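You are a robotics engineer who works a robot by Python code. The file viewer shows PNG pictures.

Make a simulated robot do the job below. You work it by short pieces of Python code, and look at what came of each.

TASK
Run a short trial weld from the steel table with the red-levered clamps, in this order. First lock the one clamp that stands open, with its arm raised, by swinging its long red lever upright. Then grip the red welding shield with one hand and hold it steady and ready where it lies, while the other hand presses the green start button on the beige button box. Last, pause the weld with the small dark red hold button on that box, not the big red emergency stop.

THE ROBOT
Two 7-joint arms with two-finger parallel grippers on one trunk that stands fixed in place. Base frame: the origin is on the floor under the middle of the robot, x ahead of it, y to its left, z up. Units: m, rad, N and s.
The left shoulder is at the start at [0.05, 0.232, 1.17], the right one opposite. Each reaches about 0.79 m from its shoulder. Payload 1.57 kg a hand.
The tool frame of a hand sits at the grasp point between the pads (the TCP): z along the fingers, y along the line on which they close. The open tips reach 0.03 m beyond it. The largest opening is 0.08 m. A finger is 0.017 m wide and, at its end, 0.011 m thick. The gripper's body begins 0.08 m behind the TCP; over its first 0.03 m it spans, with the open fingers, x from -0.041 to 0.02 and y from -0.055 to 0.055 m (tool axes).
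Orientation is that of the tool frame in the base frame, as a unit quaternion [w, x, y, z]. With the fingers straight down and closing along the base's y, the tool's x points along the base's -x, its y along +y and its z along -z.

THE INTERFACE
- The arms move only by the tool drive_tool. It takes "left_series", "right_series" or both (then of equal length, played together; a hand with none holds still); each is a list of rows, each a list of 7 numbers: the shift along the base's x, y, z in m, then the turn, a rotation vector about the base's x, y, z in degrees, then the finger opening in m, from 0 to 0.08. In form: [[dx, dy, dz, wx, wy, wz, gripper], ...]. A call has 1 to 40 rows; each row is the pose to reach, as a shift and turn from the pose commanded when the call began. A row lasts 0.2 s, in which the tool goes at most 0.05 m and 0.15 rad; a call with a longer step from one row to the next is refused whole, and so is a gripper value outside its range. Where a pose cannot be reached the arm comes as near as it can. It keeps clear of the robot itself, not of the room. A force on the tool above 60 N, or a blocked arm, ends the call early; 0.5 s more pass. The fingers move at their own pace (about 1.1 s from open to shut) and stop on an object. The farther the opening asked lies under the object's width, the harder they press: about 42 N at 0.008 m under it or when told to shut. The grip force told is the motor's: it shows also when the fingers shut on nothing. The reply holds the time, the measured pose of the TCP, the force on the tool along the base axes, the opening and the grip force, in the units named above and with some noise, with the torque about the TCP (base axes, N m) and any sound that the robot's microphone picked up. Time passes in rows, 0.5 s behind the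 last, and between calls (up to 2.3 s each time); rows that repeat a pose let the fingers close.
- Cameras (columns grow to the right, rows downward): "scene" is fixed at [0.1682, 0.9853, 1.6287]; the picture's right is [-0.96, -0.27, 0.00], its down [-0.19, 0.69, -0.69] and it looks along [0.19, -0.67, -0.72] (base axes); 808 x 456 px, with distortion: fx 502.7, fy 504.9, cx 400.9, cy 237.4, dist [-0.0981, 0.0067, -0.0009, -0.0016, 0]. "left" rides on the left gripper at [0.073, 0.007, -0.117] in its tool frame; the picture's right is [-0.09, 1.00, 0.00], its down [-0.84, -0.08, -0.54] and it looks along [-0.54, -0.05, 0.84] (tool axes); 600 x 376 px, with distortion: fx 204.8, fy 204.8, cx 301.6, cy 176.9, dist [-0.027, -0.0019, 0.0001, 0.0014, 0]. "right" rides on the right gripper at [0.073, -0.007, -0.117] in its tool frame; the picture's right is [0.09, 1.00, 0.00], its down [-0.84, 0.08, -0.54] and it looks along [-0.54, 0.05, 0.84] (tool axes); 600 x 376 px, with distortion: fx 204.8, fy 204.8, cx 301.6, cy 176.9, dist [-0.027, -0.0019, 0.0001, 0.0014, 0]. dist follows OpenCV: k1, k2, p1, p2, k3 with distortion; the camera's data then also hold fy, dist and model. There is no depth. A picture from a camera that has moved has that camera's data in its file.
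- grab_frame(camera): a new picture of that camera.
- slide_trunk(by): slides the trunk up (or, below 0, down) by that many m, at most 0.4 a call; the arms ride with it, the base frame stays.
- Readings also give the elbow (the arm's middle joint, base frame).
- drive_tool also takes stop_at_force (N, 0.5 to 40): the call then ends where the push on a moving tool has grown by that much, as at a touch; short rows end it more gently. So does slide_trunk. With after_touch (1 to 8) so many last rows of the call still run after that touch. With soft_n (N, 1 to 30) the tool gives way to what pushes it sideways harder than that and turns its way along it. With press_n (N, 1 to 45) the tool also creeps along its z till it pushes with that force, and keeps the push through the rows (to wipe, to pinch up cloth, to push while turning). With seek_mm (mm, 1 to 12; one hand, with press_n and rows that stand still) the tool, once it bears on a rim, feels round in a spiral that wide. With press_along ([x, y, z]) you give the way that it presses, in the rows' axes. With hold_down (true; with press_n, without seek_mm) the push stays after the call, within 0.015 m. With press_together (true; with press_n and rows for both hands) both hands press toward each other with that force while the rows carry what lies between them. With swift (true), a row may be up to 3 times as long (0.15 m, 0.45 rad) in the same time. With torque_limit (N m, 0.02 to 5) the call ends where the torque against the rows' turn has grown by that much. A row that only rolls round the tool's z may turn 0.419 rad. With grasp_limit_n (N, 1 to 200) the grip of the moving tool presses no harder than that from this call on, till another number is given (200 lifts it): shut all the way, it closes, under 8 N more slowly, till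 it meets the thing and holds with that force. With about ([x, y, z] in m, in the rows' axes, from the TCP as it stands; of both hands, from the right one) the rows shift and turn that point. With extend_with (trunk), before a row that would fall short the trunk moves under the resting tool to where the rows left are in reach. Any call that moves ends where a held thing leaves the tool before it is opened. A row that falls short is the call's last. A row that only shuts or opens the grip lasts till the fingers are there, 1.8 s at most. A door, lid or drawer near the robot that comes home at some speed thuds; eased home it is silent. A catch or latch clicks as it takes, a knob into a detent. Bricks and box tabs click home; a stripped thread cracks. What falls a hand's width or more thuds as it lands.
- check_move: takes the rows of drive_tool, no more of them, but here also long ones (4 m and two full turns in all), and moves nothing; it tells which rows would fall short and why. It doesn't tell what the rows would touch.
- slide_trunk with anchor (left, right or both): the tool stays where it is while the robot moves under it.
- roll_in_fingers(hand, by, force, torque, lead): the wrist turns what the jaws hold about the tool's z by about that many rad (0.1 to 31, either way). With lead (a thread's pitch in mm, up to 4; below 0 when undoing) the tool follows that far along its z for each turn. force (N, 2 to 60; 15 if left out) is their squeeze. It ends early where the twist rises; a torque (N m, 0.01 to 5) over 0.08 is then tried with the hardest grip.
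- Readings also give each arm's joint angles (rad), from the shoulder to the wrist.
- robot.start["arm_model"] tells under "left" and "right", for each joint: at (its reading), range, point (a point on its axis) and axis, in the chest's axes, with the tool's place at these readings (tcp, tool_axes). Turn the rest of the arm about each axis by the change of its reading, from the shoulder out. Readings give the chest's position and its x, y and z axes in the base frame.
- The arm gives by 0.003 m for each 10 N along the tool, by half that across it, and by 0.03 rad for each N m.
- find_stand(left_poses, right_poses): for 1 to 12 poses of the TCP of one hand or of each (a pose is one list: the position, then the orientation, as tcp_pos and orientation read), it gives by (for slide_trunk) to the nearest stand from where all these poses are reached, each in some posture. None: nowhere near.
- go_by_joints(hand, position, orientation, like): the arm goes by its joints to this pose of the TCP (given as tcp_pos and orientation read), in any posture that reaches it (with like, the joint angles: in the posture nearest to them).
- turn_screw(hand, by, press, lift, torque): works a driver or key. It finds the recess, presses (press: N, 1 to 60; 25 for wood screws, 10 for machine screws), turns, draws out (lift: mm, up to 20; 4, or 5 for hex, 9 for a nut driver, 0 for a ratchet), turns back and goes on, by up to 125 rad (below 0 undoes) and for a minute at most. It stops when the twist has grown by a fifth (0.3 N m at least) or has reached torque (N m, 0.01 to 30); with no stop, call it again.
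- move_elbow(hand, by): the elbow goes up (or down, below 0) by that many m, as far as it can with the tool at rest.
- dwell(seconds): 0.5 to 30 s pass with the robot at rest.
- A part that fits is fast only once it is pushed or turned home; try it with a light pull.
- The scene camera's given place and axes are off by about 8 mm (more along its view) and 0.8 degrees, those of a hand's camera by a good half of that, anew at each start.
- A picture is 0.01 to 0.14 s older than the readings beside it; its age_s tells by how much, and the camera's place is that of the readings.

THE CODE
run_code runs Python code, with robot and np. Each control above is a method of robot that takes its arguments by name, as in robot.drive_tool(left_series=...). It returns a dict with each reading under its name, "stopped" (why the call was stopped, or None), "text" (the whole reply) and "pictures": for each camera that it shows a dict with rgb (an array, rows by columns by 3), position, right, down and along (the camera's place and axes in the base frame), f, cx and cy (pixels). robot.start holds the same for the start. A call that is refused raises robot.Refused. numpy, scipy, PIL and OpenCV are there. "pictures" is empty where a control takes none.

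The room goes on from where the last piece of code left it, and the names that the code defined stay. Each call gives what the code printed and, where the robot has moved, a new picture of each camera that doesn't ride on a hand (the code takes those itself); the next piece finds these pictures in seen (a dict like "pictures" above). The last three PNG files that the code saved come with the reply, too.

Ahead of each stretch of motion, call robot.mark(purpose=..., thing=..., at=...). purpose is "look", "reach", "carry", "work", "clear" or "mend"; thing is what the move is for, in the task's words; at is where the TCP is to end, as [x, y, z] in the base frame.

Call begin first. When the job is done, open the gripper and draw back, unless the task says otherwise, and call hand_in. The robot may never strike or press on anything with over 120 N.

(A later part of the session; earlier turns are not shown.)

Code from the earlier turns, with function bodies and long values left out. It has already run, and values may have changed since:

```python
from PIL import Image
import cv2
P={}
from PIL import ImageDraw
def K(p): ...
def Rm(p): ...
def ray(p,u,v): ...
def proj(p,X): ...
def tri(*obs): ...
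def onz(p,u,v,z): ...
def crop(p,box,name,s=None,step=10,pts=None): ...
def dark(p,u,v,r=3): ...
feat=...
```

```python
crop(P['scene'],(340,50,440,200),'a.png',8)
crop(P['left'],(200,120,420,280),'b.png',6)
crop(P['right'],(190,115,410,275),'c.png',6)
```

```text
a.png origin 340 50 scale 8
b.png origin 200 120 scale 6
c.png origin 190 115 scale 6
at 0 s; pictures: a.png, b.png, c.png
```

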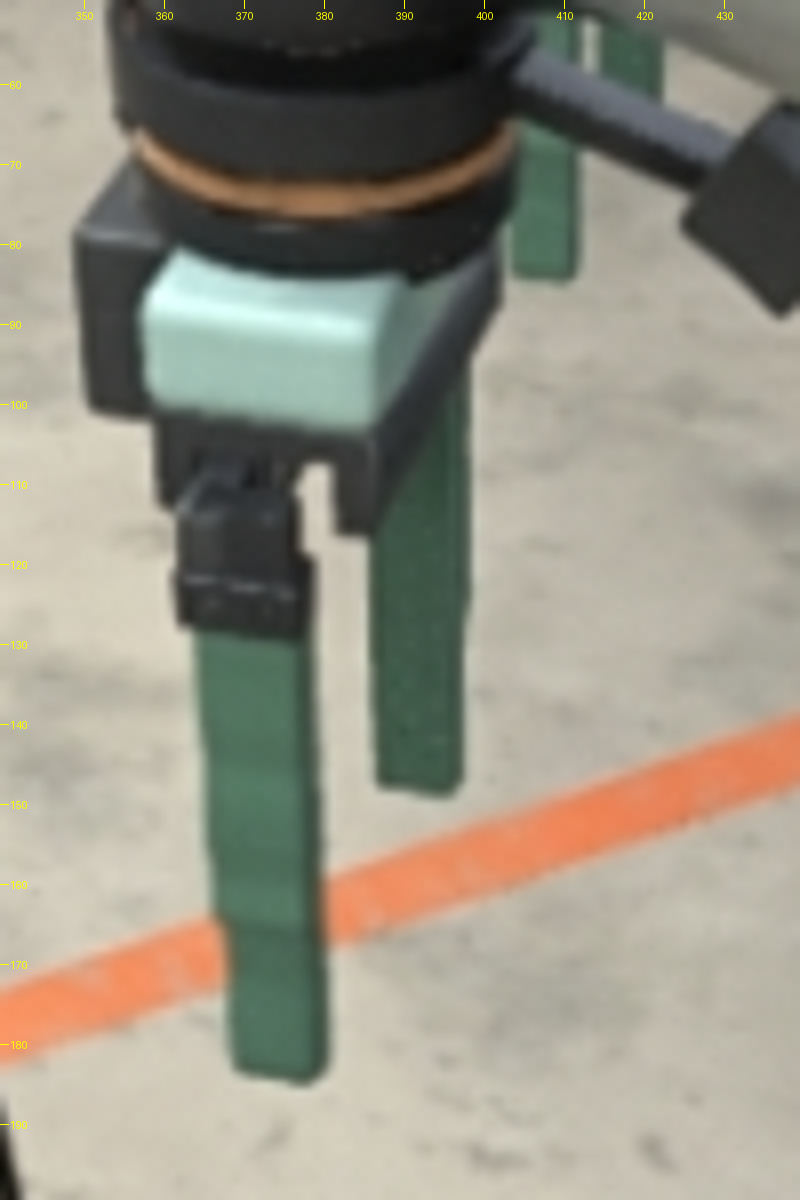

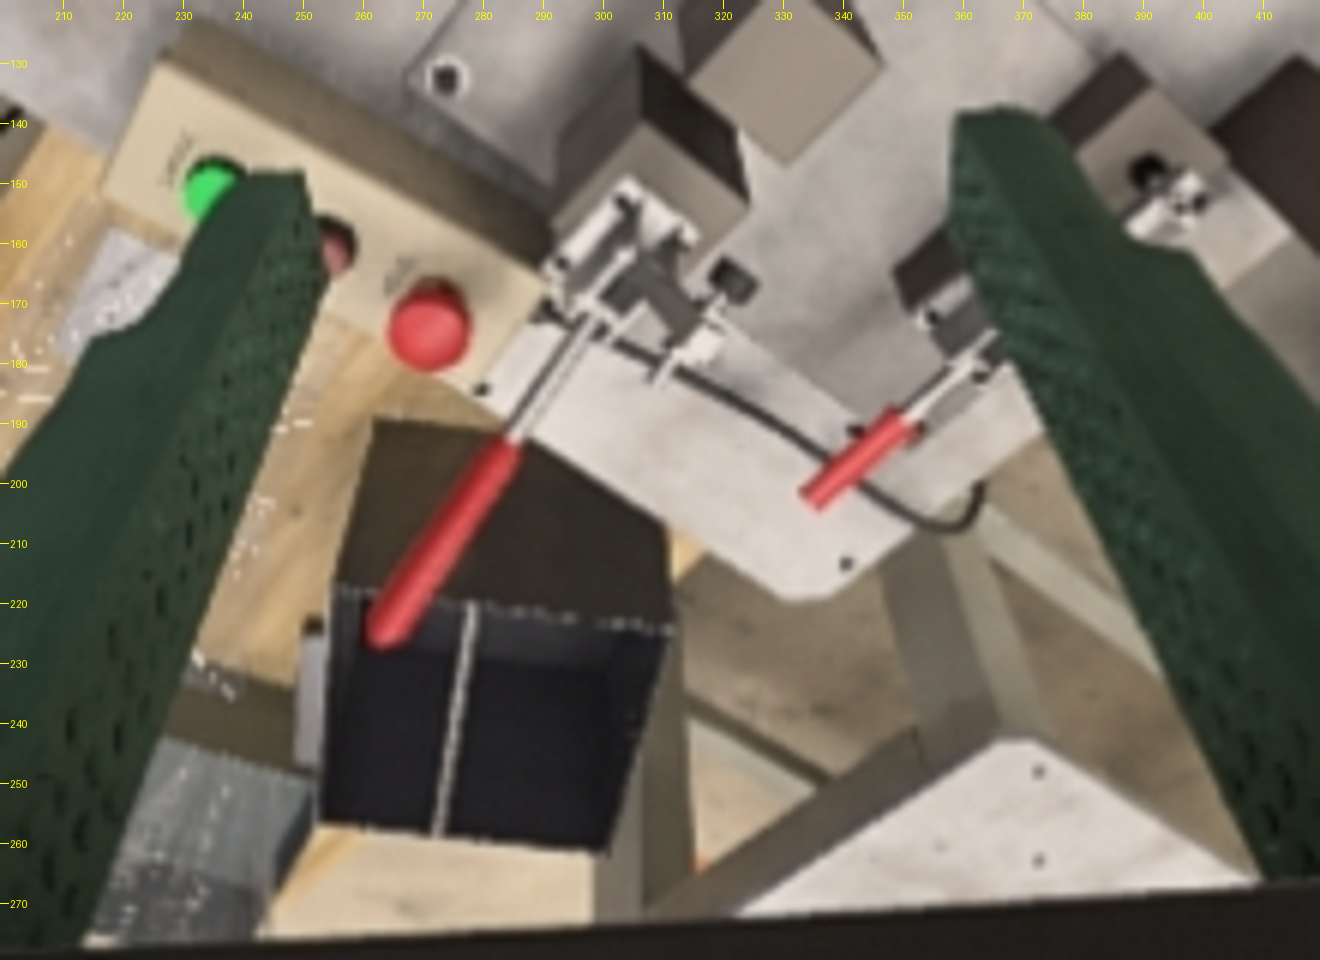

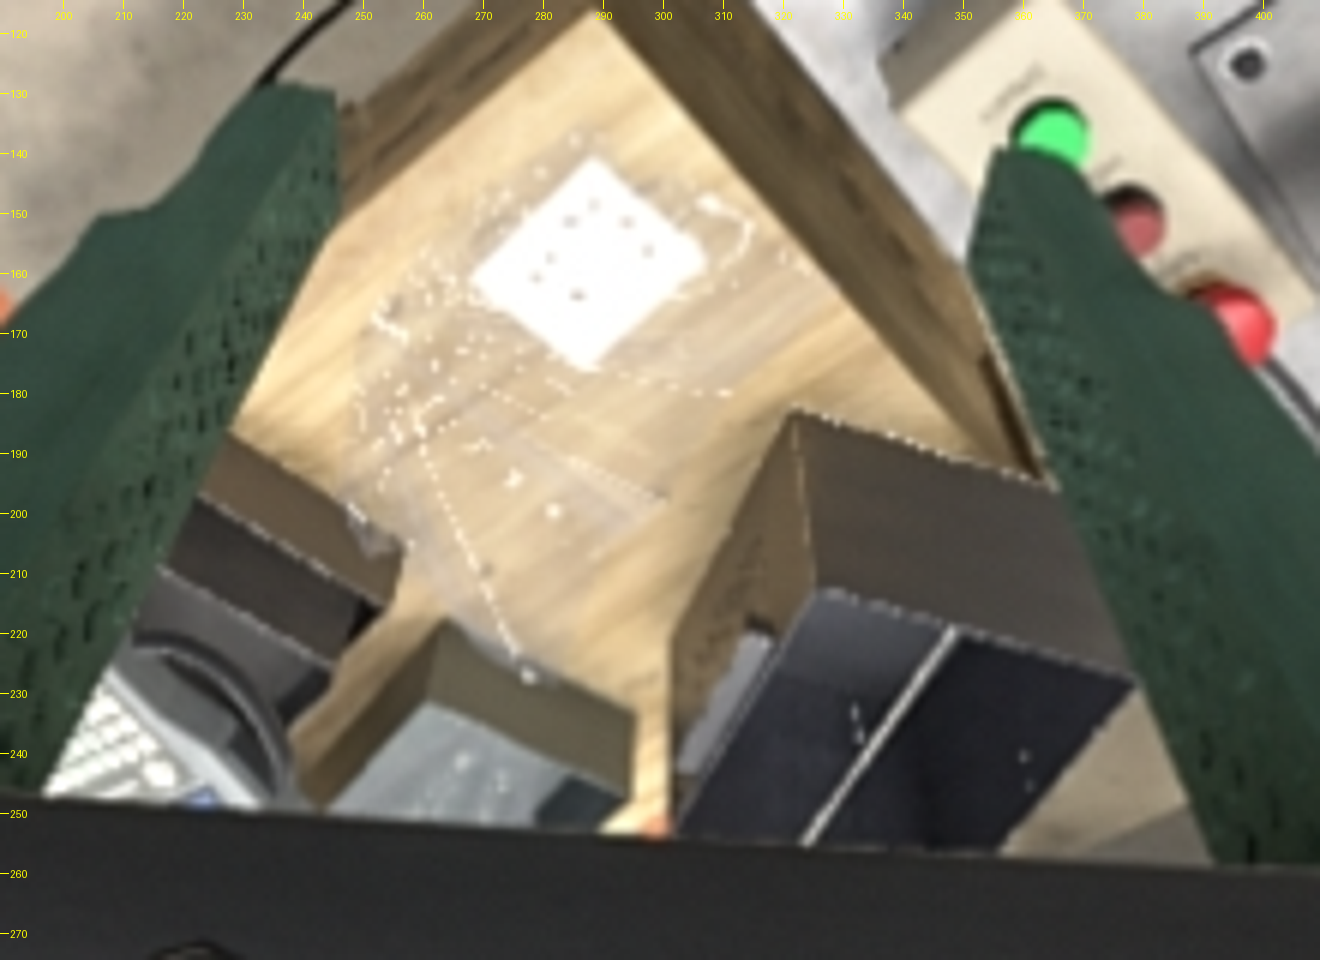

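```python
from scipy.spatial.transform import Rotation as Rot
from scipy.optimize import least_squares
def qR(q): return Rot.from_quat([q[1],q[2],q[3],q[0]]).as_matrix()
def Rq(R):
    q=Rot.from_matrix(R).as_quat(); return [q[3],q[0],q[1],q[2]]
V={}  # views
def addview(name,cam,r,p=None):
    p=p or r['pictures'][cam]
    V[name]=dict(cam=cam,p=p,T={h:(np.array(r[h+'_tcp_pos']),qR(r[h+'_orientation'])) for h in('left','right')})
for c in P: addview(c,c,robot.start,P[c])
corr={c:np.zeros(6) for c in P}
def cp(name,cr=None):
    v=V[name];p=dict(v['p']);d=(cr or corr)[v['cam']]
    R=Rm(p); U,_,W=np.linalg.svd(R);R=U@W
    p['position']=np.array(p['position'])+R@d[:3]; R=R@Rot.from_rotvec(d[3:]).as_matrix()
    p['right'],p['down'],p['along']=R.T; return p
feat['E']={'scene':(269.8,262.7),'left':(279.7,184.3)}
feat['F']={'scene':(164.6,317.95),'left':(340.6,213.3)}
feat['r1']={'scene':(388.6,428),'left':(429.3,30)}
feat['r2']={'scene':(382.2,431.3),'left':(432.8,34.7)}
feat['r3']={'scene':(410.1,377.6),'left':(377.2,28.2),'right':(578,41.5)}
feat['r4']={'scene':(391.3,445.6),'left':(443.3,21.2)}
feat['r5']={'scene':(371,408),'left':(410.5,53.7)}
feat['box1']={'scene':(373,231.5),'left':(226.3,129.8),'right':(364,111.3)}
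feat['box2']={'scene':(355.8,213.7),'left':(216.3,151.5),'right':(339,133.3)}
known=[('left','left',[.0085,-.04,.03],(250.2,147.8)),('left','left',[-.0085,-.04,.03],(254,166.5)),
('left','left',[.0085,.04,.03],(358.7,138.2)),('left','left',[-.0085,.04,.03],(357.7,157.5)),
('right','right',[.0085,-.04,.03],(245.5,129.5)),('right','right',[-.0085,-.04,.03],(246.5,150.5)),
('right','right',[.0085,.04,.03],(355.3,138.8)),('right','right',[-.0085,.04,.03],(350.6,158.5)),
('scene','left',[0,.05,.03],(373.4,184.3)),('scene','left',[0,-.04,.03],(391.3,148.5)),('scene','right',[0,.05,.03],(407.3,84.4))]
tf=[((169,312),(151.7,277)),((228.5,310),(220.5,282)),((385.5,304),(384,290.5)),((452.5,299),(445.5,292))]
for v,h,x,uv in known:
    t,R=V[v]['T'][h]; print(v,h,(proj(V[v]['p'],t+R@x)[0]-uv).round(1))
def BA():
    global corr,X
    ks=list(feat); cams=['scene','left','right']
    X0=[tri(*[(cp(c),*feat[k][c]) for c in feat[k]])[0] for k in ks]
    T0=[[0.02,y,-0.085] for y in(-.035,-.022,.022,.035)]
    x0=np.concatenate([corr[c] for c in cams]+X0+T0)
    def f(x):
        cr={c:x[6*i:6*i+6] for i,c in enumerate(cams)}; Xs=x[18:].reshape(-1,3)
        C={n:cp(n,cr) for n in V}; r=[]
        for n in V:
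            idx=[i for i,k in enumerate(ks) if n in feat[k]]
            if idx: r.append(((proj(C[n],Xs[idx])-np.array([feat[ks[i]][n] for i in idx]))/0.5).ravel())
        for v,h,xx,uv in known:
            t,R=V[v]['T'][h]; r.append((proj(C[v],t+R@xx)[0]-uv)/1.0)
        for i,(a,b) in enumerate(tf):
            for h,uv in(('left',a),('right',b)):
                t,R=V[h]['T'][h]; r.append((proj(C[h],t+R@Xs[len(ks)+i])[0]-uv)/2.5)
        for c in cams:
            s=1 if c=='scene' else .55
            r.append(cr[c]/(s*np.array([.006,.006,.009,.01,.01,.01])))
        zs=np.array([Xs[ks.index(k),2] for k in 'ABCDEFG']); r.append((zs-zs.mean())/0.0005)
        return np.concatenate(r)
    s=least_squares(f,x0,loss='soft_l1',x_scale=0.01)
    corr={c:s.x[6*i:6*i+6] for i,c in enumerate(cams)}
    X={k:s.x[18+3*i:21+3*i] for i,k in enumerate(ks)}
    print(s.cost,{c:corr[c].round(4) for c in cams})
    for k in ks: print(k,X[k].round(4),[round(float(np.linalg.norm(proj(cp(n),X[k])[0]-feat[k][n])),1) for n in feat[k]])
    for v,h,x,uv in known:
        t,R=V[v]['T'][h]; print(v,h,(proj(cp(v),t+R@x)[0]-uv).round(1),end='; ')
BA()
```

```text
left left [ 0.4 -0. ]
left left [ 1.2 -0.1]
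left left [-5.8  0.7]
left left [-5.7  0.9]
right right [5.9 9.1]
right right [5.8 7.7]
right right [-1.4  8.1]
right right [-1.3  7.2]
scene left [-0.4 -0.2]
scene left [-1.3  0.6]
scene right [-0.7  0.4]
20.097467137958663 {'scene': array([-0.0032, -0.0013,  0.0158, -0.0007,  0.0012,  0.0035]), 'left': array([-0.002 , -0.0009,  0.0079, -0.0011, -0.0008,  0.0019]), 'right': array([ 0.0018,  0.0044,  0.0092, -0.0044, -0.0008, -0.0009])}
A [0.4361 0.0777 0.6946] [0.3, 0.1, 0.2]
B [0.4377 0.1867 0.6946] [0.2, 0.3, 0.2]
C [0.4086 0.3395 0.6946] [0.1, 0.4, 0.2]
D [0.3018 0.2334 0.6947] [0.0, 0.2, 0.2]
b1 [0.5042 0.296  0.709 ] [0.2, 0.3, 0.2]
b2 [0.3654 0.4354 0.7087] [0.2, 0.0, 0.2]
b3 [0.7419 0.5343 0.7079] [0.2, 0.3]
E [0.6989 0.2827 0.6946] [0.2, 0.2]
F [0.8595 0.4992 0.6946] [0.1, 0.3]
G [0.751  0.5034 0.6946] [0.1, 0.1]
s1 [0.5288 0.3796 0.8103] [0.2, 0.5, 0.2]
s2 [0.5557 0.3497 0.8114] [0.2, 0.2]
s3 [0.5526 0.4018 0.8075] [0.3, 0.5]
red0 [0.6079 0.3237 0.8711] [0.2, 0.3, 0.1]
redtip [0.6656 0.2657 0.9189] [0.2, 0.3]
anv1 [0.4809 0.411  0.8033] [1.6, 0.5, 0.2]
anv2 [0.4395 0.4523 0.8025] [0.2, 0.1, 0.1]
anv3 [0.5225 0.4512 0.8026] [0.0, 0.3, 0.2]
ped1 [0.4952 0.392  0.8027] [0.3, 0.1, 0.2]
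ped2 [0.5391 0.4352 0.8012] [0.2, 0.2]
green [0.5228 0.1917 0.7788] [0.3, 0.2, 0.6]
hold [0.5564 0.2356 0.7812] [0.4, 0.6]
estop [0.5938 0.2825 0.7981] [0.0, 0.0]
pad [0.5122 0.419  0.9126] [0.3, 0.5, 0.3]
spin [0.5421 0.3895 0.9291] [0.3, 0.3]
r1 [0.2866 0.6479 0.8057] [0.1, 0.1]
r2 [0.2951 0.6564 0.8062] [0.1, 0.1]
r3 [0.2759 0.5467 0.8024] [0.0, 0.1, 0.1]
r4 [0.2741 0.6742 0.8025] [0.0, 0.0]
r5 [0.3259 0.62   0.8017] [0.1, 0.1]
box1 [0.4634 0.1789 0.7631] [0.2, 0.3, 0.1]
box2 [0.5232 0.1309 0.7625] [0.2, 0.4, 0.2]
left left [ 0.5 -0.5]; left left [1.6 0.3]; left left [-0.3 -0.5]; left left [-0.5  0.8]; right right [ 0.4 -0.2]; right right [0.7 0. ]; right right [-0.4 -0.4]; right right [-0.7  0.1]; scene left [ 0.3 -0.8]; scene left [-0.4 -0.7]; scene right [-0.2 -1.7];
at 0 s; pictures: none, as the robot has not moved
```

```python
fg=np.zeros(2)
def BA(show=True):
    global corr,X,fg
    ks=list(feat); cams=['scene','left','right']
    X0=[tri(*[(cp(c),*feat[k][c]) for c in feat[k]])[0] for k in ks]
    T0=[[0.02,y,-0.085] for y in(-.035,-.022,.022,.035)]
    x0=np.concatenate([corr[c] for c in cams]+X0+T0+[fg])
    def f(x):
        cr={c:x[6*i:6*i+6] for i,c in enumerate(cams)}; Xs=x[18:-2].reshape(-1,3); g=x[-2:]
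        C={n:cp(n,cr) for n in V}; r=[]
        for n in V:
            idx=[i for i,k in enumerate(ks) if n in feat[k]]
            if idx: r.append(((proj(C[n],Xs[idx])-np.array([feat[ks[i]][n] for i in idx]))/(0.5 if n in P else 1.0)).ravel())
        for v,h,xx,uv in known:
            t,R=V[v]['T'][h]; xx=np.array(xx)+[0,np.sign(xx[1])*g[0],g[1]]; r.append((proj(C[v],t+R@xx)[0]-uv)/1.0)
        for i,(a,b) in enumerate(tf):
            for h,uv in(('left',a),('right',b)):
                t,R=V[h]['T'][h]; r.append((proj(C[h],t+R@Xs[len(ks)+i])[0]-uv)/2.5)
        for c in cams:
            s=1 if c=='scene' else .55
            r.append(cr[c]/(s*np.array([.006,.006,.009,.01,.01,.01])))
        r.append(g/0.002)
        zs=np.array([Xs[ks.index(k),2] for k in 'ABCDEFG']); r.append((zs-zs.mean())/0.0005)
        return np.concatenate(r)
    s=least_squares(f,x0,loss='soft_l1',f_scale=2,x_scale=0.01)
    corr={c:s.x[6*i:6*i+6] for i,c in enumerate(cams)}; fg=s.x[-2:]
    X={k:s.x[18+3*i:21+3*i] for i,k in enumerate(ks)}
    print(s.cost,{c:corr[c].round(4) for c in cams},fg)
    for k in ks: print(k,X[k].round(4),[round(float(np.linalg.norm(proj(cp(n),X[k])[0]-feat[k][n])),1) for n in feat[k]])
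feat['anv1'].pop('scene')
BA()
def onplane(p,u,v,X0,n):
    o,d=ray(p,u,v);return (o+d*np.dot(np.array(X0)-o,n)/np.dot(d,n)).round(4)
ax=np.array([.7071,.7071,0]); uu=np.array([-.7071,.7071,0])
print('plane',[round(X[k]@ax,4) for k in('red0','redtip','pad','spin')])
for uv in[(435,167.8),(447.2,161.3)]: print('rivet',onplane(cp('right'),*uv,X['red0']-0.011*ax,ax)+0.011*ax)
print('handle',[onplane(cp('left'),*uv,X['r1'],uu) for uv in[(434,46),(441,59),(459.5,87)]])
print('table',[onz(cp('scene'),*uv,.694) for uv in[(402,215),(574,429),(574,443),(160,303)]])
print('skirt',[onplane(cp('scene'),*uv,[0,0,0],[.168,.985,0]) for uv in[(515,160),(674,175),(565,232),(647,245)]])
print('clamp3',[onz(cp('left'),*uv,.70) for uv in[(467,91),(487,74),(477,104),(505,59),(525,41)]])
crop(P['right'],(480,0,600,200),'c.png',6)
```

```text
12.829531218283396 {'scene': array([-0.0027, -0.0002,  0.007 ,  0.0002,  0.0018,  0.0028]), 'left': array([-0.0022,  0.    ,  0.0026, -0.0005,  0.0021,  0.0033]), 'right': array([ 0.0022,  0.0052,  0.0037, -0.0048, -0.003 , -0.0019])} [ 0.00178977 -0.00023263]
A [0.435  0.0772 0.6946] [0.2, 0.2, 0.2]
B [0.4366 0.187  0.6946] [0.1, 0.2, 0.2]
C [0.4073 0.3409 0.6947] [0.1, 0.4, 0.2]
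D [0.2997 0.234  0.6947] [0.1, 0.2, 0.2]
b1 [0.5037 0.2971 0.7091] [0.2, 0.3, 0.2]
b2 [0.3638 0.4374 0.7088] [0.2, 0.1, 0.2]
b3 [0.743  0.537  0.7078] [0.2, 0.4]
E [0.6996 0.2839 0.6946] [0.2, 0.2]
F [0.8611 0.5019 0.6946] [0.1, 0.2]
G [0.752  0.5059 0.6946] [0.1, 0.2]
s1 [0.5284 0.3814 0.8113] [0.2, 0.3, 0.1]
s2 [0.5552 0.351  0.8129] [0.2, 0.2]
s3 [0.5526 0.4034 0.8077] [0.3, 0.4]
red0 [0.608  0.3252 0.8726] [0.1, 0.1, 0.0]
redtip [0.6671 0.2657 0.9194] [0.2, 0.2]
anv1 [0.4791 0.4124 0.8046] [0.1, 0.1]
anv2 [0.4384 0.4546 0.8033] [0.2, 0.1, 0.0]
anv3 [0.522  0.4535 0.8034] [0.1, 0.3, 0.3]
ped1 [0.4945 0.3938 0.8036] [0.3, 0.2, 0.2]
ped2 [0.539  0.4372 0.8016] [0.2, 0.3]
green [0.5222 0.1921 0.7794] [0.4, 0.2, 0.6]
hold [0.5562 0.2364 0.7817] [0.5, 0.6]
estop [0.5943 0.2831 0.7982] [0.0, 0.0]
pad [0.5117 0.4211 0.9144] [0.2, 0.2, 0.3]
spin [0.5425 0.3906 0.9296] [0.2, 0.2]
r1 [0.2843 0.6518 0.8071] [0.0, 0.0]
r2 [0.2929 0.6603 0.8077] [0.0, 0.0]
r3 [0.2736 0.5496 0.8032] [0.1, 0.0, 0.1]
r4 [0.2717 0.6783 0.804 ] [0.1, 0.1]
r5 [0.324  0.6237 0.8029] [0.1, 0.2]
box1 [0.4625 0.1792 0.7637] [0.1, 0.2, 0.1]
box2 [0.5228 0.1309 0.763 ] [0.3, 0.4, 0.2]
plane [np.float64(0.6599), np.float64(0.6596), np.float64(0.6596), np.float64(0.6598)]
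rivet [0.5664781 0.3667781 0.8357   ]
rivet [0.5461781 0.3869781 0.8367   ]
handle [array([0.3141, 0.6816, 0.782 ]), array([0.3415, 0.7089, 0.7723]), array([0.4071, 0.7746, 0.7656])]
table [array([0.4297, 0.0338, 0.694 ]), array([-0.0457,  0.5189,  0.694 ]), array([-0.0472,  0.547 ,  0.694 ]), array([0.8962, 0.4682, 0.694 ])]
skirt [array([ 0.1636, -0.0279,  0.8866]), array([-0.1779,  0.0303,  0.9627]), array([ 2.300e-03, -4.000e-04,  7.102e-01]), array([-0.1916,  0.0327,  0.7493])]
clamp3 [array([0.4339, 0.8462, 0.7   ]), array([0.3934, 0.8874, 0.7   ]), array([0.4725, 0.8876, 0.7   ]), array([0.3596, 0.923 , 0.7   ]), array([0.3206, 0.9599, 0.7   ])]
c.png origin 480 0 scale 6
at 0 s; pictures: c.png
```

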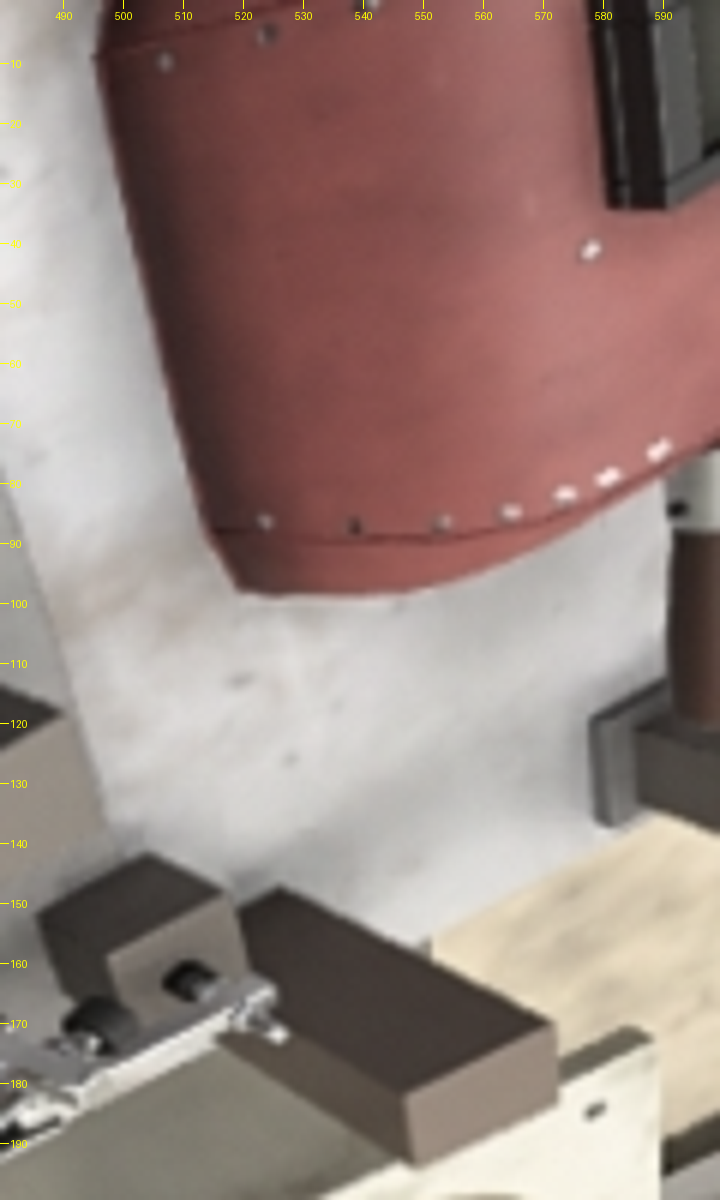

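```python
ez=np.array([0,0,1.])
def Rtool(az,tilt):
    # fingers down, leaning by tilt toward azimuth az; camera on the side opposite to az
    a=np.radians(az);t=np.radians(tilt);h=np.array([np.cos(a),np.sin(a),0])
    z=np.sin(t)*h-np.cos(t)*ez; y=np.cross(ez,h); x=np.cross(y,z); return np.array([x,y,z]).T
piv=np.array([.5662,.3668,.837])
def lev(th,r=.14): t=np.radians(th); return piv+r*(-uu*np.sin(t)+ez*np.cos(t))
def pose(p,R): return [float(v) for v in list(p)+Rq(R)]
AM=robot.start['arm_model']
def FK(h,q,chest):
    m=AM[h];R=np.eye(3);t=np.zeros(3);pts=[]
    for i in range(7):
        p=np.array(m['point'][i]);a=np.array(m['axis'][i]);a=a/np.linalg.norm(a)
        pts.append(R@p+t+chest)
        Ri=Rot.from_rotvec(a*(q[i]-m['at'][i])).as_matrix()
        t=R@(p-Ri@p)+t;R=R@Ri
    return R@np.array(m['tcp'])+t+chest,R@np.array(m['tool_axes']).T,np.array(pts)
def IK(h,p,R,q0,cz):
    lo,hi=np.array(AM[h]['range']).T; ch=np.array([0,0,cz])
    def f(q):
        t,Rr,_=FK(h,q,ch); return np.concatenate([(t-p)*100,Rot.from_matrix(Rr@R.T).as_rotvec()*20,(q-q0)*.1])
    s=least_squares(f,np.clip(q0,lo+.03,hi-.03),bounds=(lo+.02,hi-.02)); return s.x,np.linalg.norm(s.fun[:3])/100,FK(h,s.x,ch)[2][3]
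for cz in(1.17,1.07,1.02):
    print('cz',cz)
    q=np.array(AM['left']['at'])
    for th in(60,40,20,0,-5):
        q,e,el=IK('left',lev(th),Rtool(-45,20+60-th),q,cz);print(' lever',th,q.round(2),round(e,4),el.round(2))
    q,e,el=IK('left',np.array([.37,.738,.775]),Rtool(45,15),q,cz);print(' shield',q.round(2),round(e,4),el.round(2))
    q=np.array(AM['right']['at'])
    for k in('green','hold'):
        for tl in(30,40):
            R=Rtool(45,tl);q,e,el=IK('right',X[k]-.03*R[:,2],R,q,cz);print(' ',k,tl,q.round(2),round(e,4),el.round(2))
Rb=Rtool(45,38)
print(robot.find_stand(left_poses=[pose(lev(60),Rtool(-45,20)),pose(lev(0),Rtool(-45,80)),pose([.37,.738,.775],Rtool(45,15))],right_poses=[pose(X[k]-.03*Rb[:,2],Rb) for k in('green','hold')])['text'])
print('knees',onplane(cp('scene'),505,270,[0,-.06,0],[0,1,0]),onplane(cp('scene'),495,315,[0,.14,0],[0,1,0]),onplane(cp('scene'),600,286,[0,.16,0],[0,1,0]))
```

```text
cz 1.17
 lever 60 [-1.13  2.55  0.51  1.26  2.5  -0.56 -0.68] 0.0511 [0.28 0.39 1.26]
 lever 40 [-1.13  2.44  0.53  1.25  2.84 -0.52 -1.05] 0.015 [0.27 0.41 1.25]
 lever 20 [-1.13  2.08  0.71  1.46  2.84 -0.42 -1.27] 0.0203 [0.2  0.48 1.22]
 lever 0 [-1.13  1.78  0.81  1.63  2.84 -0.41 -1.41] 0.0374 [0.13 0.52 1.19]
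 lever -5 [-1.13  1.72  0.83  1.67  2.84 -0.41 -1.43] 0.0426 [0.11 0.52 1.18]
 shield [-1.13  1.91  0.    1.05  2.49 -0.41  0.08] 0.0443 [0.15 0.51 1.19]
  green 30 [ 1.24 -0.27 -1.8   0.83 -1.98  0.79 -2.62] 0.0 [ 0.31 -0.13  1.08]
  green 40 [ 1.19 -0.15 -1.79  1.04 -2.33  0.67 -2.35] 0.0 [ 0.32 -0.17  1.06]
  hold 30 [ 1.14 -0.38 -1.57  0.6  -2.1   0.75 -2.82] 0.0227 [ 0.29 -0.1   1.06]
  hold 40 [ 1.09 -0.38 -1.57  0.59 -2.24  0.62 -2.74] 0.0059 [ 0.29 -0.1   1.05]
cz 1.07
 lever 60 [-1.13  2.55  0.77  1.06  2.37 -0.92 -0.63] 0.0233 [0.28 0.39 1.16]
 lever 40 [-1.13  2.36  0.86  1.11  2.54 -0.85 -0.86] 0.0 [0.25 0.43 1.15]
 lever 20 [-1.13  2.05  0.93  1.34  2.79 -0.67 -1.19] 0.0 [0.19 0.49 1.12]
 lever 0 [-1.13  1.77  1.    1.56  2.84 -0.56 -1.33] 0.0166 [0.12 0.52 1.09]
 lever -5 [-1.13  1.7   1.02  1.61  2.84 -0.55 -1.35] 0.0215 [0.1  0.52 1.08]
 shield [-1.13  2.    0.01  0.76  2.7  -0.79 -0.08] 0.0005 [0.17 0.5  1.1 ]
  green 30 [ 1.43 -0.2  -1.68  1.05 -1.93  0.98 -2.57] 0.0 [ 0.33 -0.16  1.03]
  green 40 [ 1.38 -0.08 -1.69  1.26 -2.21  0.86 -2.35] 0.0 [ 0.34 -0.19  1.01]
  hold 30 [ 1.37 -0.38 -1.57  0.69 -1.93  0.93 -2.79] 0.0102 [ 0.31 -0.1   1.02]
  hold 40 [ 1.34 -0.31 -1.62  0.84 -2.09  0.81 -2.61] 0.0 [ 0.32 -0.12  1.01]
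cz 1.02
 lever 60 [-1.13  2.55  0.92  0.97  2.28 -1.1  -0.6 ] 0.0187 [0.28 0.38 1.12]
 lever 40 [-1.13  2.34  1.05  1.07  2.38 -1.   -0.74] 0.0 [0.25 0.43 1.1 ]
 lever 20 [-1.13  2.03  1.11  1.32  2.58 -0.78 -0.98] 0.0 [0.19 0.49 1.07]
 lever 0 [-1.13  1.78  1.1   1.51  2.84 -0.64 -1.29] 0.0091 [0.12 0.52 1.04]
 lever -5 [-1.13  1.71  1.11  1.56  2.84 -0.62 -1.3 ] 0.0139 [0.11 0.52 1.04]
 shield [-0.87  1.91  0.09  0.82  2.31 -0.93  0.06] 0.0 [0.14 0.51 1.07]
  green 30 [ 1.51 -0.18 -1.61  1.09 -1.88  1.07 -2.57] 0.0 [ 0.34 -0.16  1.  ]
  green 40 [ 1.46 -0.07 -1.63  1.31 -2.13  0.94 -2.37] 0.0 [ 0.34 -0.19  0.99]
  hold 30 [ 1.49 -0.38 -1.57  0.71 -1.82  1.   -2.78] 0.0078 [ 0.31 -0.1   1.  ]
  hold 40 [ 1.46 -0.29 -1.62  0.91 -1.99  0.87 -2.59] 0.0 [ 0.33 -0.13  0.99]
by: None
knees [ 0.128  -0.06    0.4534] [0.1352 0.14   0.4883] [-0.087   0.16    0.7111]
at 0 s; pictures: scene
```

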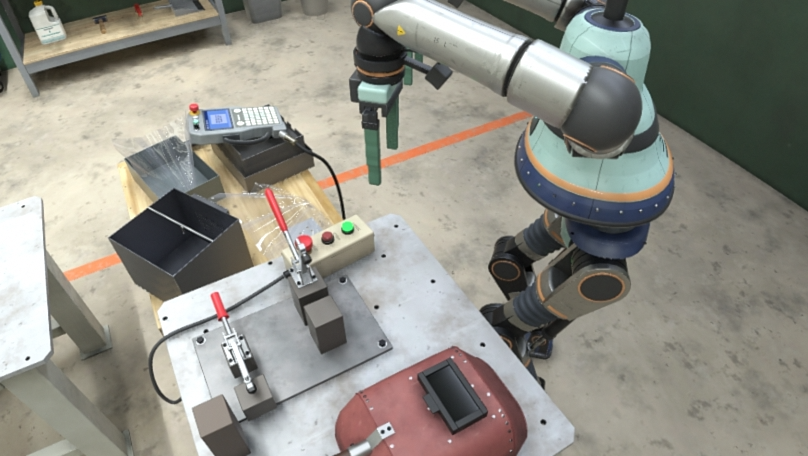

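```python
def IK2(h,p,R,q0,cz,w=.1,mg=.25):
    lo,hi=np.array(AM[h]['range']).T; ch=np.array([0,0,cz])
    def f(q):
        t,Rr,_=FK(h,q,ch); return np.concatenate([(t-p)*300,Rot.from_matrix(Rr@R.T).as_rotvec()*60,(q-q0)*w,3*np.clip(lo+mg-q,0,None),3*np.clip(q-hi+mg,0,None)])
    s=least_squares(f,np.clip(q0,lo+.03,hi-.03),bounds=(lo+.02,hi-.02),max_nfev=60); q=s.x
    return q,np.linalg.norm(s.fun[:3])/300,FK(h,q,ch)[2][3],min((q-lo).min(),(hi-q).min())
rng=np.random.default_rng(0)
lo,hi=np.array(AM['left']['range']).T
cz=1.07
for name,p,R in[('lev60',lev(60,.13),Rtool(-45,20)),('lev0',lev(0,.13),Rtool(-45,80)),('sh',np.array([.37,.738,.775]),Rtool(45,15))]:
    print(name,robot.find_stand(left_poses=[pose(p,R)])['text'])
    for i in range(8):
        q,e,el,m=IK2('left',p,R,rng.uniform(lo,hi),cz)
        if e<.003: print('  ',q.round(2),round(e,4),el.round(2),round(m,2))
for k in('green','hold'):
  for az in (30,45,60):
    for tl in (30,40,50):
        R=Rtool(az,tl);print(k,az,tl,robot.find_stand(right_poses=[pose(X[k]-.03*R[:,2],R)])['text'])
```

```text
lev60 by: None
   [ 1.87  0.46 -2.32  0.73 -0.69  1.14  2.38] 0.0 [0.31 0.35 1.14] 0.25
   [ 1.87 -0.07  2.32  0.72 -1.98 -1.27 -1.33] 0.0 [0.34 0.23 1.14] 0.25
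   [ 1.75 -0.14  1.92  0.73 -1.58 -1.41 -1.36] 0.0 [0.34 0.21 1.11] 0.26
   [ 1.28  0.33 -0.34  0.72 -2.43  1.71  2.39] 0.0 [0.32 0.32 1.01] 0.3
lev0 by: -0.1
   [ 0.48  0.92 -0.05  1.4   2.01 -1.03 -1.05] 0.0 [0.15 0.47 0.92] 0.86
   [ 1.07  1.31 -1.16  1.4  -0.27  0.72  1.63] 0.0 [0.14 0.51 1.03] 1.11
   [ 1.33  1.33 -1.49  1.4  -0.11  0.7   1.52] 0.0 [0.14 0.51 1.05] 1.07
   [ 0.54  0.6   0.31  1.4  -1.56  1.35  2.18] 0.0 [0.19 0.4  0.87] 0.66
   [1.97 0.19 2.33 1.4  2.07 1.77 0.83] 0.0 [0.32 0.3  1.17] 0.23
sh by: -0.2
   [1.46 0.66 1.88 0.76 1.63 1.14 2.46] 0.0 [0.27 0.43 1.04] 0.55
   [-1.13  1.98  0.06  0.77  2.63 -0.8  -0.06] 0.0006 [0.17 0.5  1.1 ] 0.02
   [1.28 0.64 1.61 0.76 1.98 1.28 2.49] 0.0 [0.27 0.42 1.01] 0.51
   [ 1.19  0.64  1.47  0.75 -0.97 -1.35 -0.61] 0.0 [0.26 0.42 0.99] 0.66
   [ 0.56  0.99  0.33  0.76  0.55 -1.47 -0.05] 0.0 [0.15 0.48 0.95] 0.53
   [1.73 0.78 2.32 0.76 0.96 0.9  2.53] 0.0 [0.25 0.45 1.09] 0.25
green 30 30 by: -0.2
green 30 40 by: -0.2
green 30 50 by: -0.2
green 45 30 by: -0.2
green 45 40 by: -0.2
green 45 50 by: -0.2
green 60 30 by: -0.2
green 60 40 by: -0.2
green 60 50 by: -0.2
hold 30 30 by: None
hold 30 40 by: -0.2
hold 30 50 by: -0.2
hold 45 30 by: None
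hold 45 40 by: -0.2
hold 45 50 by: -0.2
hold 60 30 by: None
hold 60 40 by: -0.2
hold 60 50 by: -0.2
at 0 s; pictures: scene
```

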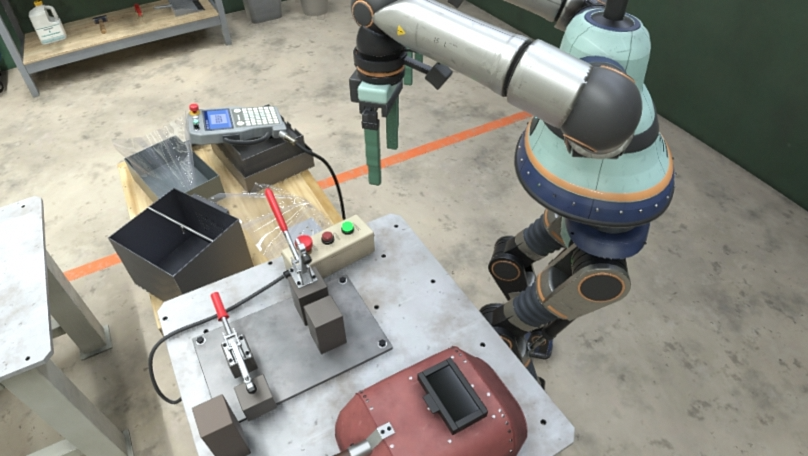

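```python
def Rlev(th,phi,psi): return Rot.from_rotvec(ax*np.radians(th)).as_matrix()@Rtool(-45+phi,90-psi)
print(Rot.from_rotvec(ax*np.radians(60)).apply(ez))
for cz in(1.05,1.0):
  for phi,psi in[(20,0),(30,15),(45,15),(45,30),(60,20),(60,35)]:
    q=np.array(AM['left']['at']);print('cz',cz,'phi',phi,'psi',psi,'z',Rlev(60,phi,psi)[:,2].round(2),'x',Rlev(60,phi,psi)[:,0].round(2))
    for th in(60,30,-5):
        q,e,el,m=IK2('left',lev(th,.135),Rlev(th,phi,psi),q,cz);print('   ',th,q.round(2),round(e,4),el.round(2),round(m,2))
  for tl in(15,25,35):
    q,e,el,m=IK2('left',np.array([.37,.738,.775]),Rtool(45,tl),np.array(AM['left']['at']),cz);print(' shield',tl,q.round(2),round(e,4),el.round(2),round(m,2))
```

```text
[ 0.61236889 -0.61236889  0.5000087 ]
cz 1.05 phi 20 psi 0 z [ 0.57 -0.09 -0.81] x [-0.61  0.61 -0.5 ]
    60 [-1.06  2.5   0.76  1.31  1.87 -0.65 -0.13] 0.0001 [0.27 0.4  1.16] 0.06
    30 [-0.9   2.1   0.66  1.65  1.76 -0.17 -0.07] 0.0 [0.18 0.48 1.14] 0.25
    -5 [-0.9   1.79  0.46  1.74  1.37  0.56  0.27] 0.0 [0.12 0.52 1.08] 0.25
cz 1.05 phi 30 psi 15 z [ 0.48  0.2  -0.85] x [-0.76  0.58 -0.29]
    60 [-1.13  2.55  0.93  1.32  1.51 -0.99  0.18] 0.012 [0.28 0.38 1.15] 0.02
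    30 [-0.9   2.21  0.77  1.67  1.31 -0.58  0.49] 0.0 [0.21 0.46 1.15] 0.25
    -5 [-0.91  1.68  0.72  1.9  -0.07 -0.14  1.71] 0.0 [0.09 0.52 1.07] 0.25
cz 1.05 phi 45 psi 15 z [ 0.57  0.4  -0.72] x [-0.79  0.53 -0.32]
    60 [-1.13  2.55  0.92  1.48  1.16 -1.07  0.54] 0.0188 [0.28 0.38 1.15] 0.02
    30 [-0.9   2.31  0.73  1.77  0.88 -0.8   1.06] 0.0 [0.22 0.44 1.17] 0.25
    -5 [-0.9   1.76  0.7   2.04  0.01 -0.58  1.76] 0.0 [0.11 0.52 1.08] 0.25
cz 1.05 phi 45 psi 30 z [ 0.34  0.52 -0.78] x [-0.91  0.41 -0.13]
    60 [-1.13  2.55  0.97  1.43  1.29 -1.21  0.44] 0.0417 [0.28 0.38 1.15] 0.02
    30 [-0.96  2.41  0.86  1.58  1.29 -1.    0.74] 0.0 [0.24 0.42 1.17] 0.16
    -5 [-0.9   1.79  0.87  1.97  0.79 -0.63  1.1 ] 0.0 [0.12 0.52 1.09] 0.25
cz 1.05 phi 60 psi 20 z [ 0.53  0.62 -0.58] x [-0.85  0.43 -0.32]
    60 [-1.13  2.55  0.9   1.57  0.98 -1.22  0.76] 0.039 [0.28 0.38 1.15] 0.02
    30 [-1.    2.45  0.82  1.72  0.86 -1.14  1.24] 0.0001 [0.26 0.41 1.17] 0.12
    -5 [-0.9   1.93  0.74  2.08  0.28 -0.95  1.78] 0.0 [0.15 0.5  1.11] 0.25
cz 1.05 phi 60 psi 35 z [ 0.3   0.71 -0.64] x [-0.95  0.25 -0.16]
    60 [-1.13  2.55  0.96  1.51  1.14 -1.33  0.67] 0.0589 [0.28 0.38 1.15] 0.02
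    30 [-1.04  2.54  0.92  1.5   1.21 -1.25  0.98] 0.0001 [0.27 0.39 1.17] 0.03
    -5 [-0.9   1.94  0.9   1.98  0.81 -0.94  1.37] 0.0 [0.15 0.5  1.11] 0.25
 shield 15 [ 0.56  1.26 -0.29  0.79  1.14 -1.33  0.13] 0.0 [0.12 0.51 0.98] 0.68
 shield 25 [-0.02  1.44 -0.08  1.07  1.36 -1.    0.34] 0.0 [0.07 0.52 1.01] 1.0
 shield 35 [-0.57  1.35  0.47  1.25  1.15 -0.86  0.49] 0.0 [0.04 0.52 0.99] 0.59
cz 1.0 phi 20 psi 0 z [ 0.57 -0.09 -0.81] x [-0.61  0.61 -0.5 ]
    60 [-1.02  2.48  0.86  1.28  1.88 -0.8  -0.18] 0.0001 [0.26 0.4  1.12] 0.08
    30 [-0.9   2.05  0.85  1.63  1.78 -0.37 -0.11] 0.0 [0.18 0.49 1.08] 0.25
    -5 [-0.85  1.69  0.63  1.78  1.16  0.35  0.46] 0.0 [0.1  0.52 1.02] 0.3
cz 1.0 phi 30 psi 15 z [ 0.48  0.2  -0.85] x [-0.76  0.58 -0.29]
    60 [-1.13  2.55  1.09  1.25  1.5  -1.15  0.09] 0.0077 [0.28 0.38 1.1 ] 0.02
    30 [-0.9   2.18  0.94  1.63  1.43 -0.74  0.34] 0.0 [0.2  0.46 1.1 ] 0.25
    -5 [-0.9   1.65  0.9   1.91  0.95 -0.21  0.73] 0.0 [0.09 0.52 1.02] 0.25
cz 1.0 phi 45 psi 15 z [ 0.57  0.4  -0.72] x [-0.79  0.53 -0.32]
    60 [-1.13  2.55  1.06  1.42  1.19 -1.2   0.42] 0.0123 [0.28 0.38 1.1 ] 0.02
    30 [-0.9   2.26  0.91  1.74  1.02 -0.91  0.85] 0.0 [0.21 0.45 1.11] 0.25
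    -5 [-0.9   1.72  0.89  2.05  0.35 -0.59  1.43] 0.0 [0.11 0.52 1.03] 0.25
cz 1.0 phi 45 psi 30 z [ 0.34  0.52 -0.78] x [-0.91  0.41 -0.13]
    60 [-1.13  2.55  1.1   1.38  1.28 -1.34  0.36] 0.0366 [0.28 0.38 1.1 ] 0.02
    30 [-0.94  2.39  0.99  1.53  1.35 -1.12  0.61] 0.0 [0.24 0.42 1.13] 0.18
    -5 [-0.9   1.79  1.04  1.95  1.   -0.74  0.92] 0.0 [0.12 0.52 1.04] 0.25
cz 1.0 phi 60 psi 20 z [ 0.53  0.62 -0.58] x [-0.85  0.43 -0.32]
    60 [-1.13  2.55  1.03  1.53  0.99 -1.33  0.65] 0.0311 [0.28 0.38 1.1 ] 0.02
    30 [-0.96  2.42  0.94  1.7   0.94 -1.2   1.08] 0.0 [0.25 0.42 1.12] 0.15
    -5 [-0.9   1.89  0.93  2.07  0.48 -0.98  1.56] 0.0 [0.14 0.51 1.06] 0.25
cz 1.0 phi 60 psi 35 z [ 0.3   0.71 -0.64] x [-0.95  0.25 -0.16]
    60 [-1.13  2.55  1.08  1.47  1.13 -1.44  0.58] 0.0529 [0.28 0.38 1.1 ] 0.02
    30 [-1.    2.52  1.03  1.45  1.25 -1.35  0.86] 0.0001 [0.27 0.39 1.13] 0.04
    -5 [-0.9   1.93  1.07  1.94  0.96 -1.04  1.21] 0.0 [0.15 0.5  1.07] 0.25
 shield 15 [ 0.66  1.3  -0.27  0.83  1.1  -1.45  0.14] 0.0 [0.12 0.51 0.95] 0.55
 shield 25 [-0.39  1.52  0.34  1.11  1.41 -1.09  0.35] 0.0 [0.06 0.53 0.98] 0.76
 shield 35 [-0.53  1.32  0.66  1.31  1.09 -1.05  0.43] 0.0 [0.03 0.52 0.94] 0.62
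at 0 s; pictures: none, as the robot has not moved
```

```python
cz=1.04;phi,psi=45,20;rg=.135
R0=Rlev(60,phi,psi); pre=lev(60,rg)-0.085*R0[:,2]
qpre,e,el,m=IK2('left',pre,R0,np.array([1.7,.7,-1.6,1.6,1.6,-1.3,.2]),cz);print(pre.round(3),qpre.round(2),e,el.round(2),m)
q=qpre
for th in(60,45,30,15,0,-5):
    q,e,el,m=IK2('left',lev(th,rg),Rlev(th,phi,psi),q,cz);print('   ',th,q.round(2),round(e,4),el.round(2),round(m,2))
q,e,el,m=IK2('left',np.array([.37,.738,.775]),Rtool(45,20),q,cz);print(' shield',q.round(2),round(e,4),el.round(2),round(m,2))
q0=np.array(AM['left']['at'])
for s in np.linspace(0,1,7):
    t,R,pts=FK('left',q0+s*(qpre-q0),np.array([0,0,cz]));print(t.round(3),R[:,2].round(2),pts[3].round(2),(t+R@[.073,0,-.117]).round(2))
q=np.array(AM['right']['at'])
for k in('green','hold'):
    for tl in(40,45):
        R=Rtool(45,tl);q,e,el,m=IK2('right',X[k]-.03*R[:,2]-.0085*R[:,0],R,q,cz);print(' ',k,tl,q.round(2),round(e,4),el.round(2),m)
```

```text
[0.607 0.246 0.968] [ 1.92  0.5  -1.82  1.41  1.15 -1.57  0.44] 1.1047313334363358e-07 [0.3  0.36 1.13] 0.44032462298088704
    60 [ 1.78  0.5  -1.87  1.23  1.08 -1.38  0.37] 0.0 [0.31 0.36 1.09] 0.63
    45 [ 1.82  0.72 -1.81  1.49  1.01 -1.27  0.54] 0.0 [0.28 0.41 1.09] 0.74
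    30 [ 1.82  0.95 -1.75  1.71  0.92 -1.13  0.71] 0.0 [0.23 0.46 1.08] 0.8
    15 [ 1.78  1.17 -1.71  1.88  0.79 -0.94  0.88] 0.0 [0.18 0.5  1.06] 0.63
    0 [ 1.69  1.38 -1.69  2.    0.56 -0.7   1.14] 0.0 [0.13 0.52 1.05] 0.51
    -5 [ 1.65  1.44 -1.69  2.03  0.44 -0.61  1.28] 0.0 [0.11 0.52 1.04] 0.48
 shield [ 1.45  1.49 -1.72  0.95  1.63 -1.01  0.27] 0.0 [0.09 0.52 1.03] 0.85
[0.363 0.392 1.048] [ 0.  0. -1.] [0.09 0.47 1.21] [0.29 0.39 1.17]
[0.349 0.48  0.997] [ 0.1  -0.12 -0.99] [0.05 0.51 1.13] [0.27 0.48 1.11]
[0.367 0.493 0.915] [ 0.12 -0.23 -0.97] [0.06 0.53 1.05] [0.28 0.5  1.02]
[0.422 0.44  0.852] [ 0.09 -0.27 -0.96] [0.12 0.52 1.  ] [0.34 0.46 0.96]
[0.49  0.359 0.838] [ 0.09 -0.15 -0.98] [0.2  0.48 1.  ] [0.41 0.38 0.95]
[0.553 0.288 0.875] [ 0.22  0.12 -0.97] [0.27 0.43 1.04] [0.46 0.29 0.97]
[0.607 0.246 0.968] [ 0.5   0.44 -0.75] [0.3  0.36 1.13] [0.49 0.23 1.04]
  green 40 [ 1.46 -0.09 -1.68  1.26 -2.11  0.89 -2.37] 0.0 [ 0.34 -0.18  1.01] 0.3073237152934782
  green 45 [ 1.43 -0.05 -1.68  1.34 -2.27  0.84 -2.26] 0.0 [ 0.34 -0.2   1.  ] 0.3547709983415502
  hold 40 [ 1.4  -0.32 -1.57  0.83 -2.04  0.86 -2.64] 0.0001 [ 0.32 -0.12  0.99] 0.08083530750692419
  hold 45 [ 1.36 -0.25 -1.57  0.96 -2.19  0.81 -2.52] 0.0 [ 0.32 -0.14  0.98] 0.1489276560753814
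at 0 s; pictures: none, as the robot has not moved
```

```python
phi,psi=40,20
R0=Rlev(60,phi,psi); pre=lev(60,rg)-0.075*R0[:,2]
qpre,e,el,m=IK2('left',pre,R0,qpre,cz);print(pre.round(3),qpre.round(2),e,el.round(2),m)
robot.mark(purpose='reach',thing='long red lever of the open clamp',at=[float(v) for v in lev(60,rg)])
try:
    r=robot.go_by_joints(hand='left',position=[float(v) for v in pre+[0,0,.13]],orientation=[float(v) for v in Rq(R0)],like=[float(v) for v in qpre])
    print(r['text'])
    def snap(cam,name,fn=None):
        r=robot.grab_frame(camera=cam); return r
    g=robot.grab_frame(camera='left'); print(g.keys())
    addview('l1','left',r,g['pictures']['left'])
    crop(V['l1']['p'],(0,0,600,376),'a.png',2,50)
except robot.Refused as e: print('refused',e)
```

```text
[0.613 0.255 0.964] [ 1.9   0.53 -1.8   1.36  1.21 -1.52  0.33] 7.929461245459192e-08 [0.3  0.36 1.12] 0.48611830047310933
time: 4.6
left_tcp_pos: [0.6126, 0.2549, 1.0935]
left_orientation: [0.195, 0.223, 0.921, 0.254]
left_contact_force: [0.3, 0.1, 0.1]
left_moment: [-0.02, 0.02, -0.01]
left_finger_gap: 0.0798
left_grasp_force: 0.1
left_joint angles: [1.873, 0.539, -1.744, 1.358, 1.175, -1.548, 0.321]
left_elbow: [0.3019, 0.3678, 1.2454]
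right_tcp_pos: [0.4087, 0.0262, 1.1366]
right_orientation: [0.0, -0.002, 1.0, -0.001]
right_contact_force: [-0.3, 0.2, 0.0]
right_moment: [0.01, 0.01, 0.0]
right_finger_gap: 0.0802
right_grasp_force: 0.0
right_joint angles: [1.82, 0.059, -1.285, 1.349, -1.382, 1.913, -1.784]
right_elbow: [0.3373, -0.2308, 1.2469]
trunk travel left (down, up): [-0.338, 0.104]
chest position: [-0.0005, 0.0002, 1.1701]
chest axes: [[1.0, 0.0, 0.0], [0.0, 1.0, 0.0], [0.0, 0.0, 1.0]]
dict_keys(['stopped', 'text', 'taken', 'pictures'])
a.png origin 0 0 scale 2
at 5 s; pictures: scene, a.png
```

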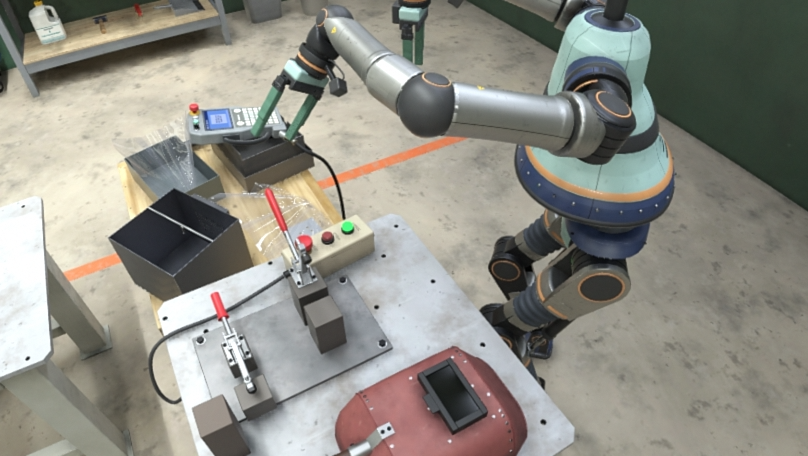

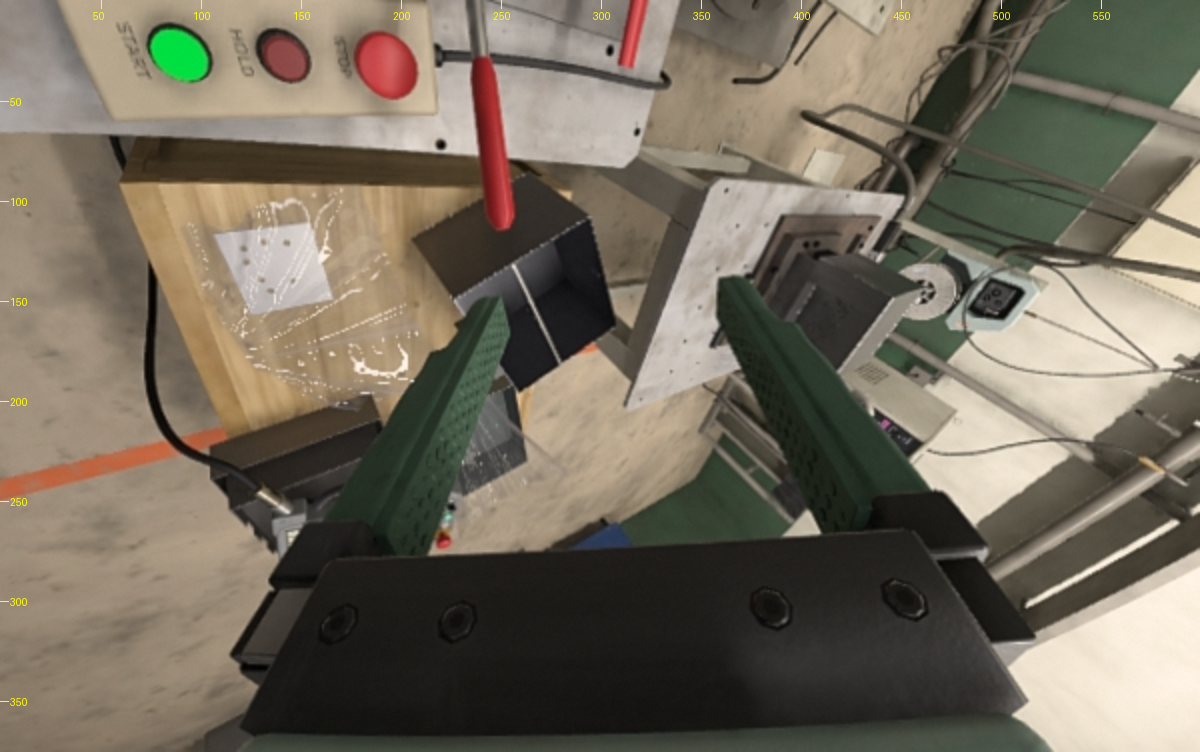

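```python
ks=['green','hold','estop','red0','redtip','E','F','G','box2']
pp=proj(cp('l1'),[X[k] for k in ks]);print(dict(zip(ks,pp.round(1).tolist())))
crop(V['l1']['p'],(40,0,340,130),'a.png',5,10,pp)
addview('s1v','scene',r,seen['scene'])
t,R=V['s1v']['T']['left']
crop(seen['scene'],(235,70,335,160),'b.png',10,10,proj(cp('s1v'),[t+R@[x,y,.03] for x in(-.0085,.0085) for y in(-.052,-.0418,.0418,.052)]))
```

```text
{'green': [89.3, 28.8], 'hold': [141.5, 29.6], 'estop': [192.2, 34.3], 'red0': [240.0, 32.7], 'redtip': [249.1, 110.4], 'E': [219.2, 72.2], 'F': [316.9, 66.2], 'G': [303.2, 26.3], 'box2': [57.5, 61.0]}
a.png origin 40 0 scale 5
b.png origin 235 70 scale 10
at 5 s; pictures: a.png, b.png
```

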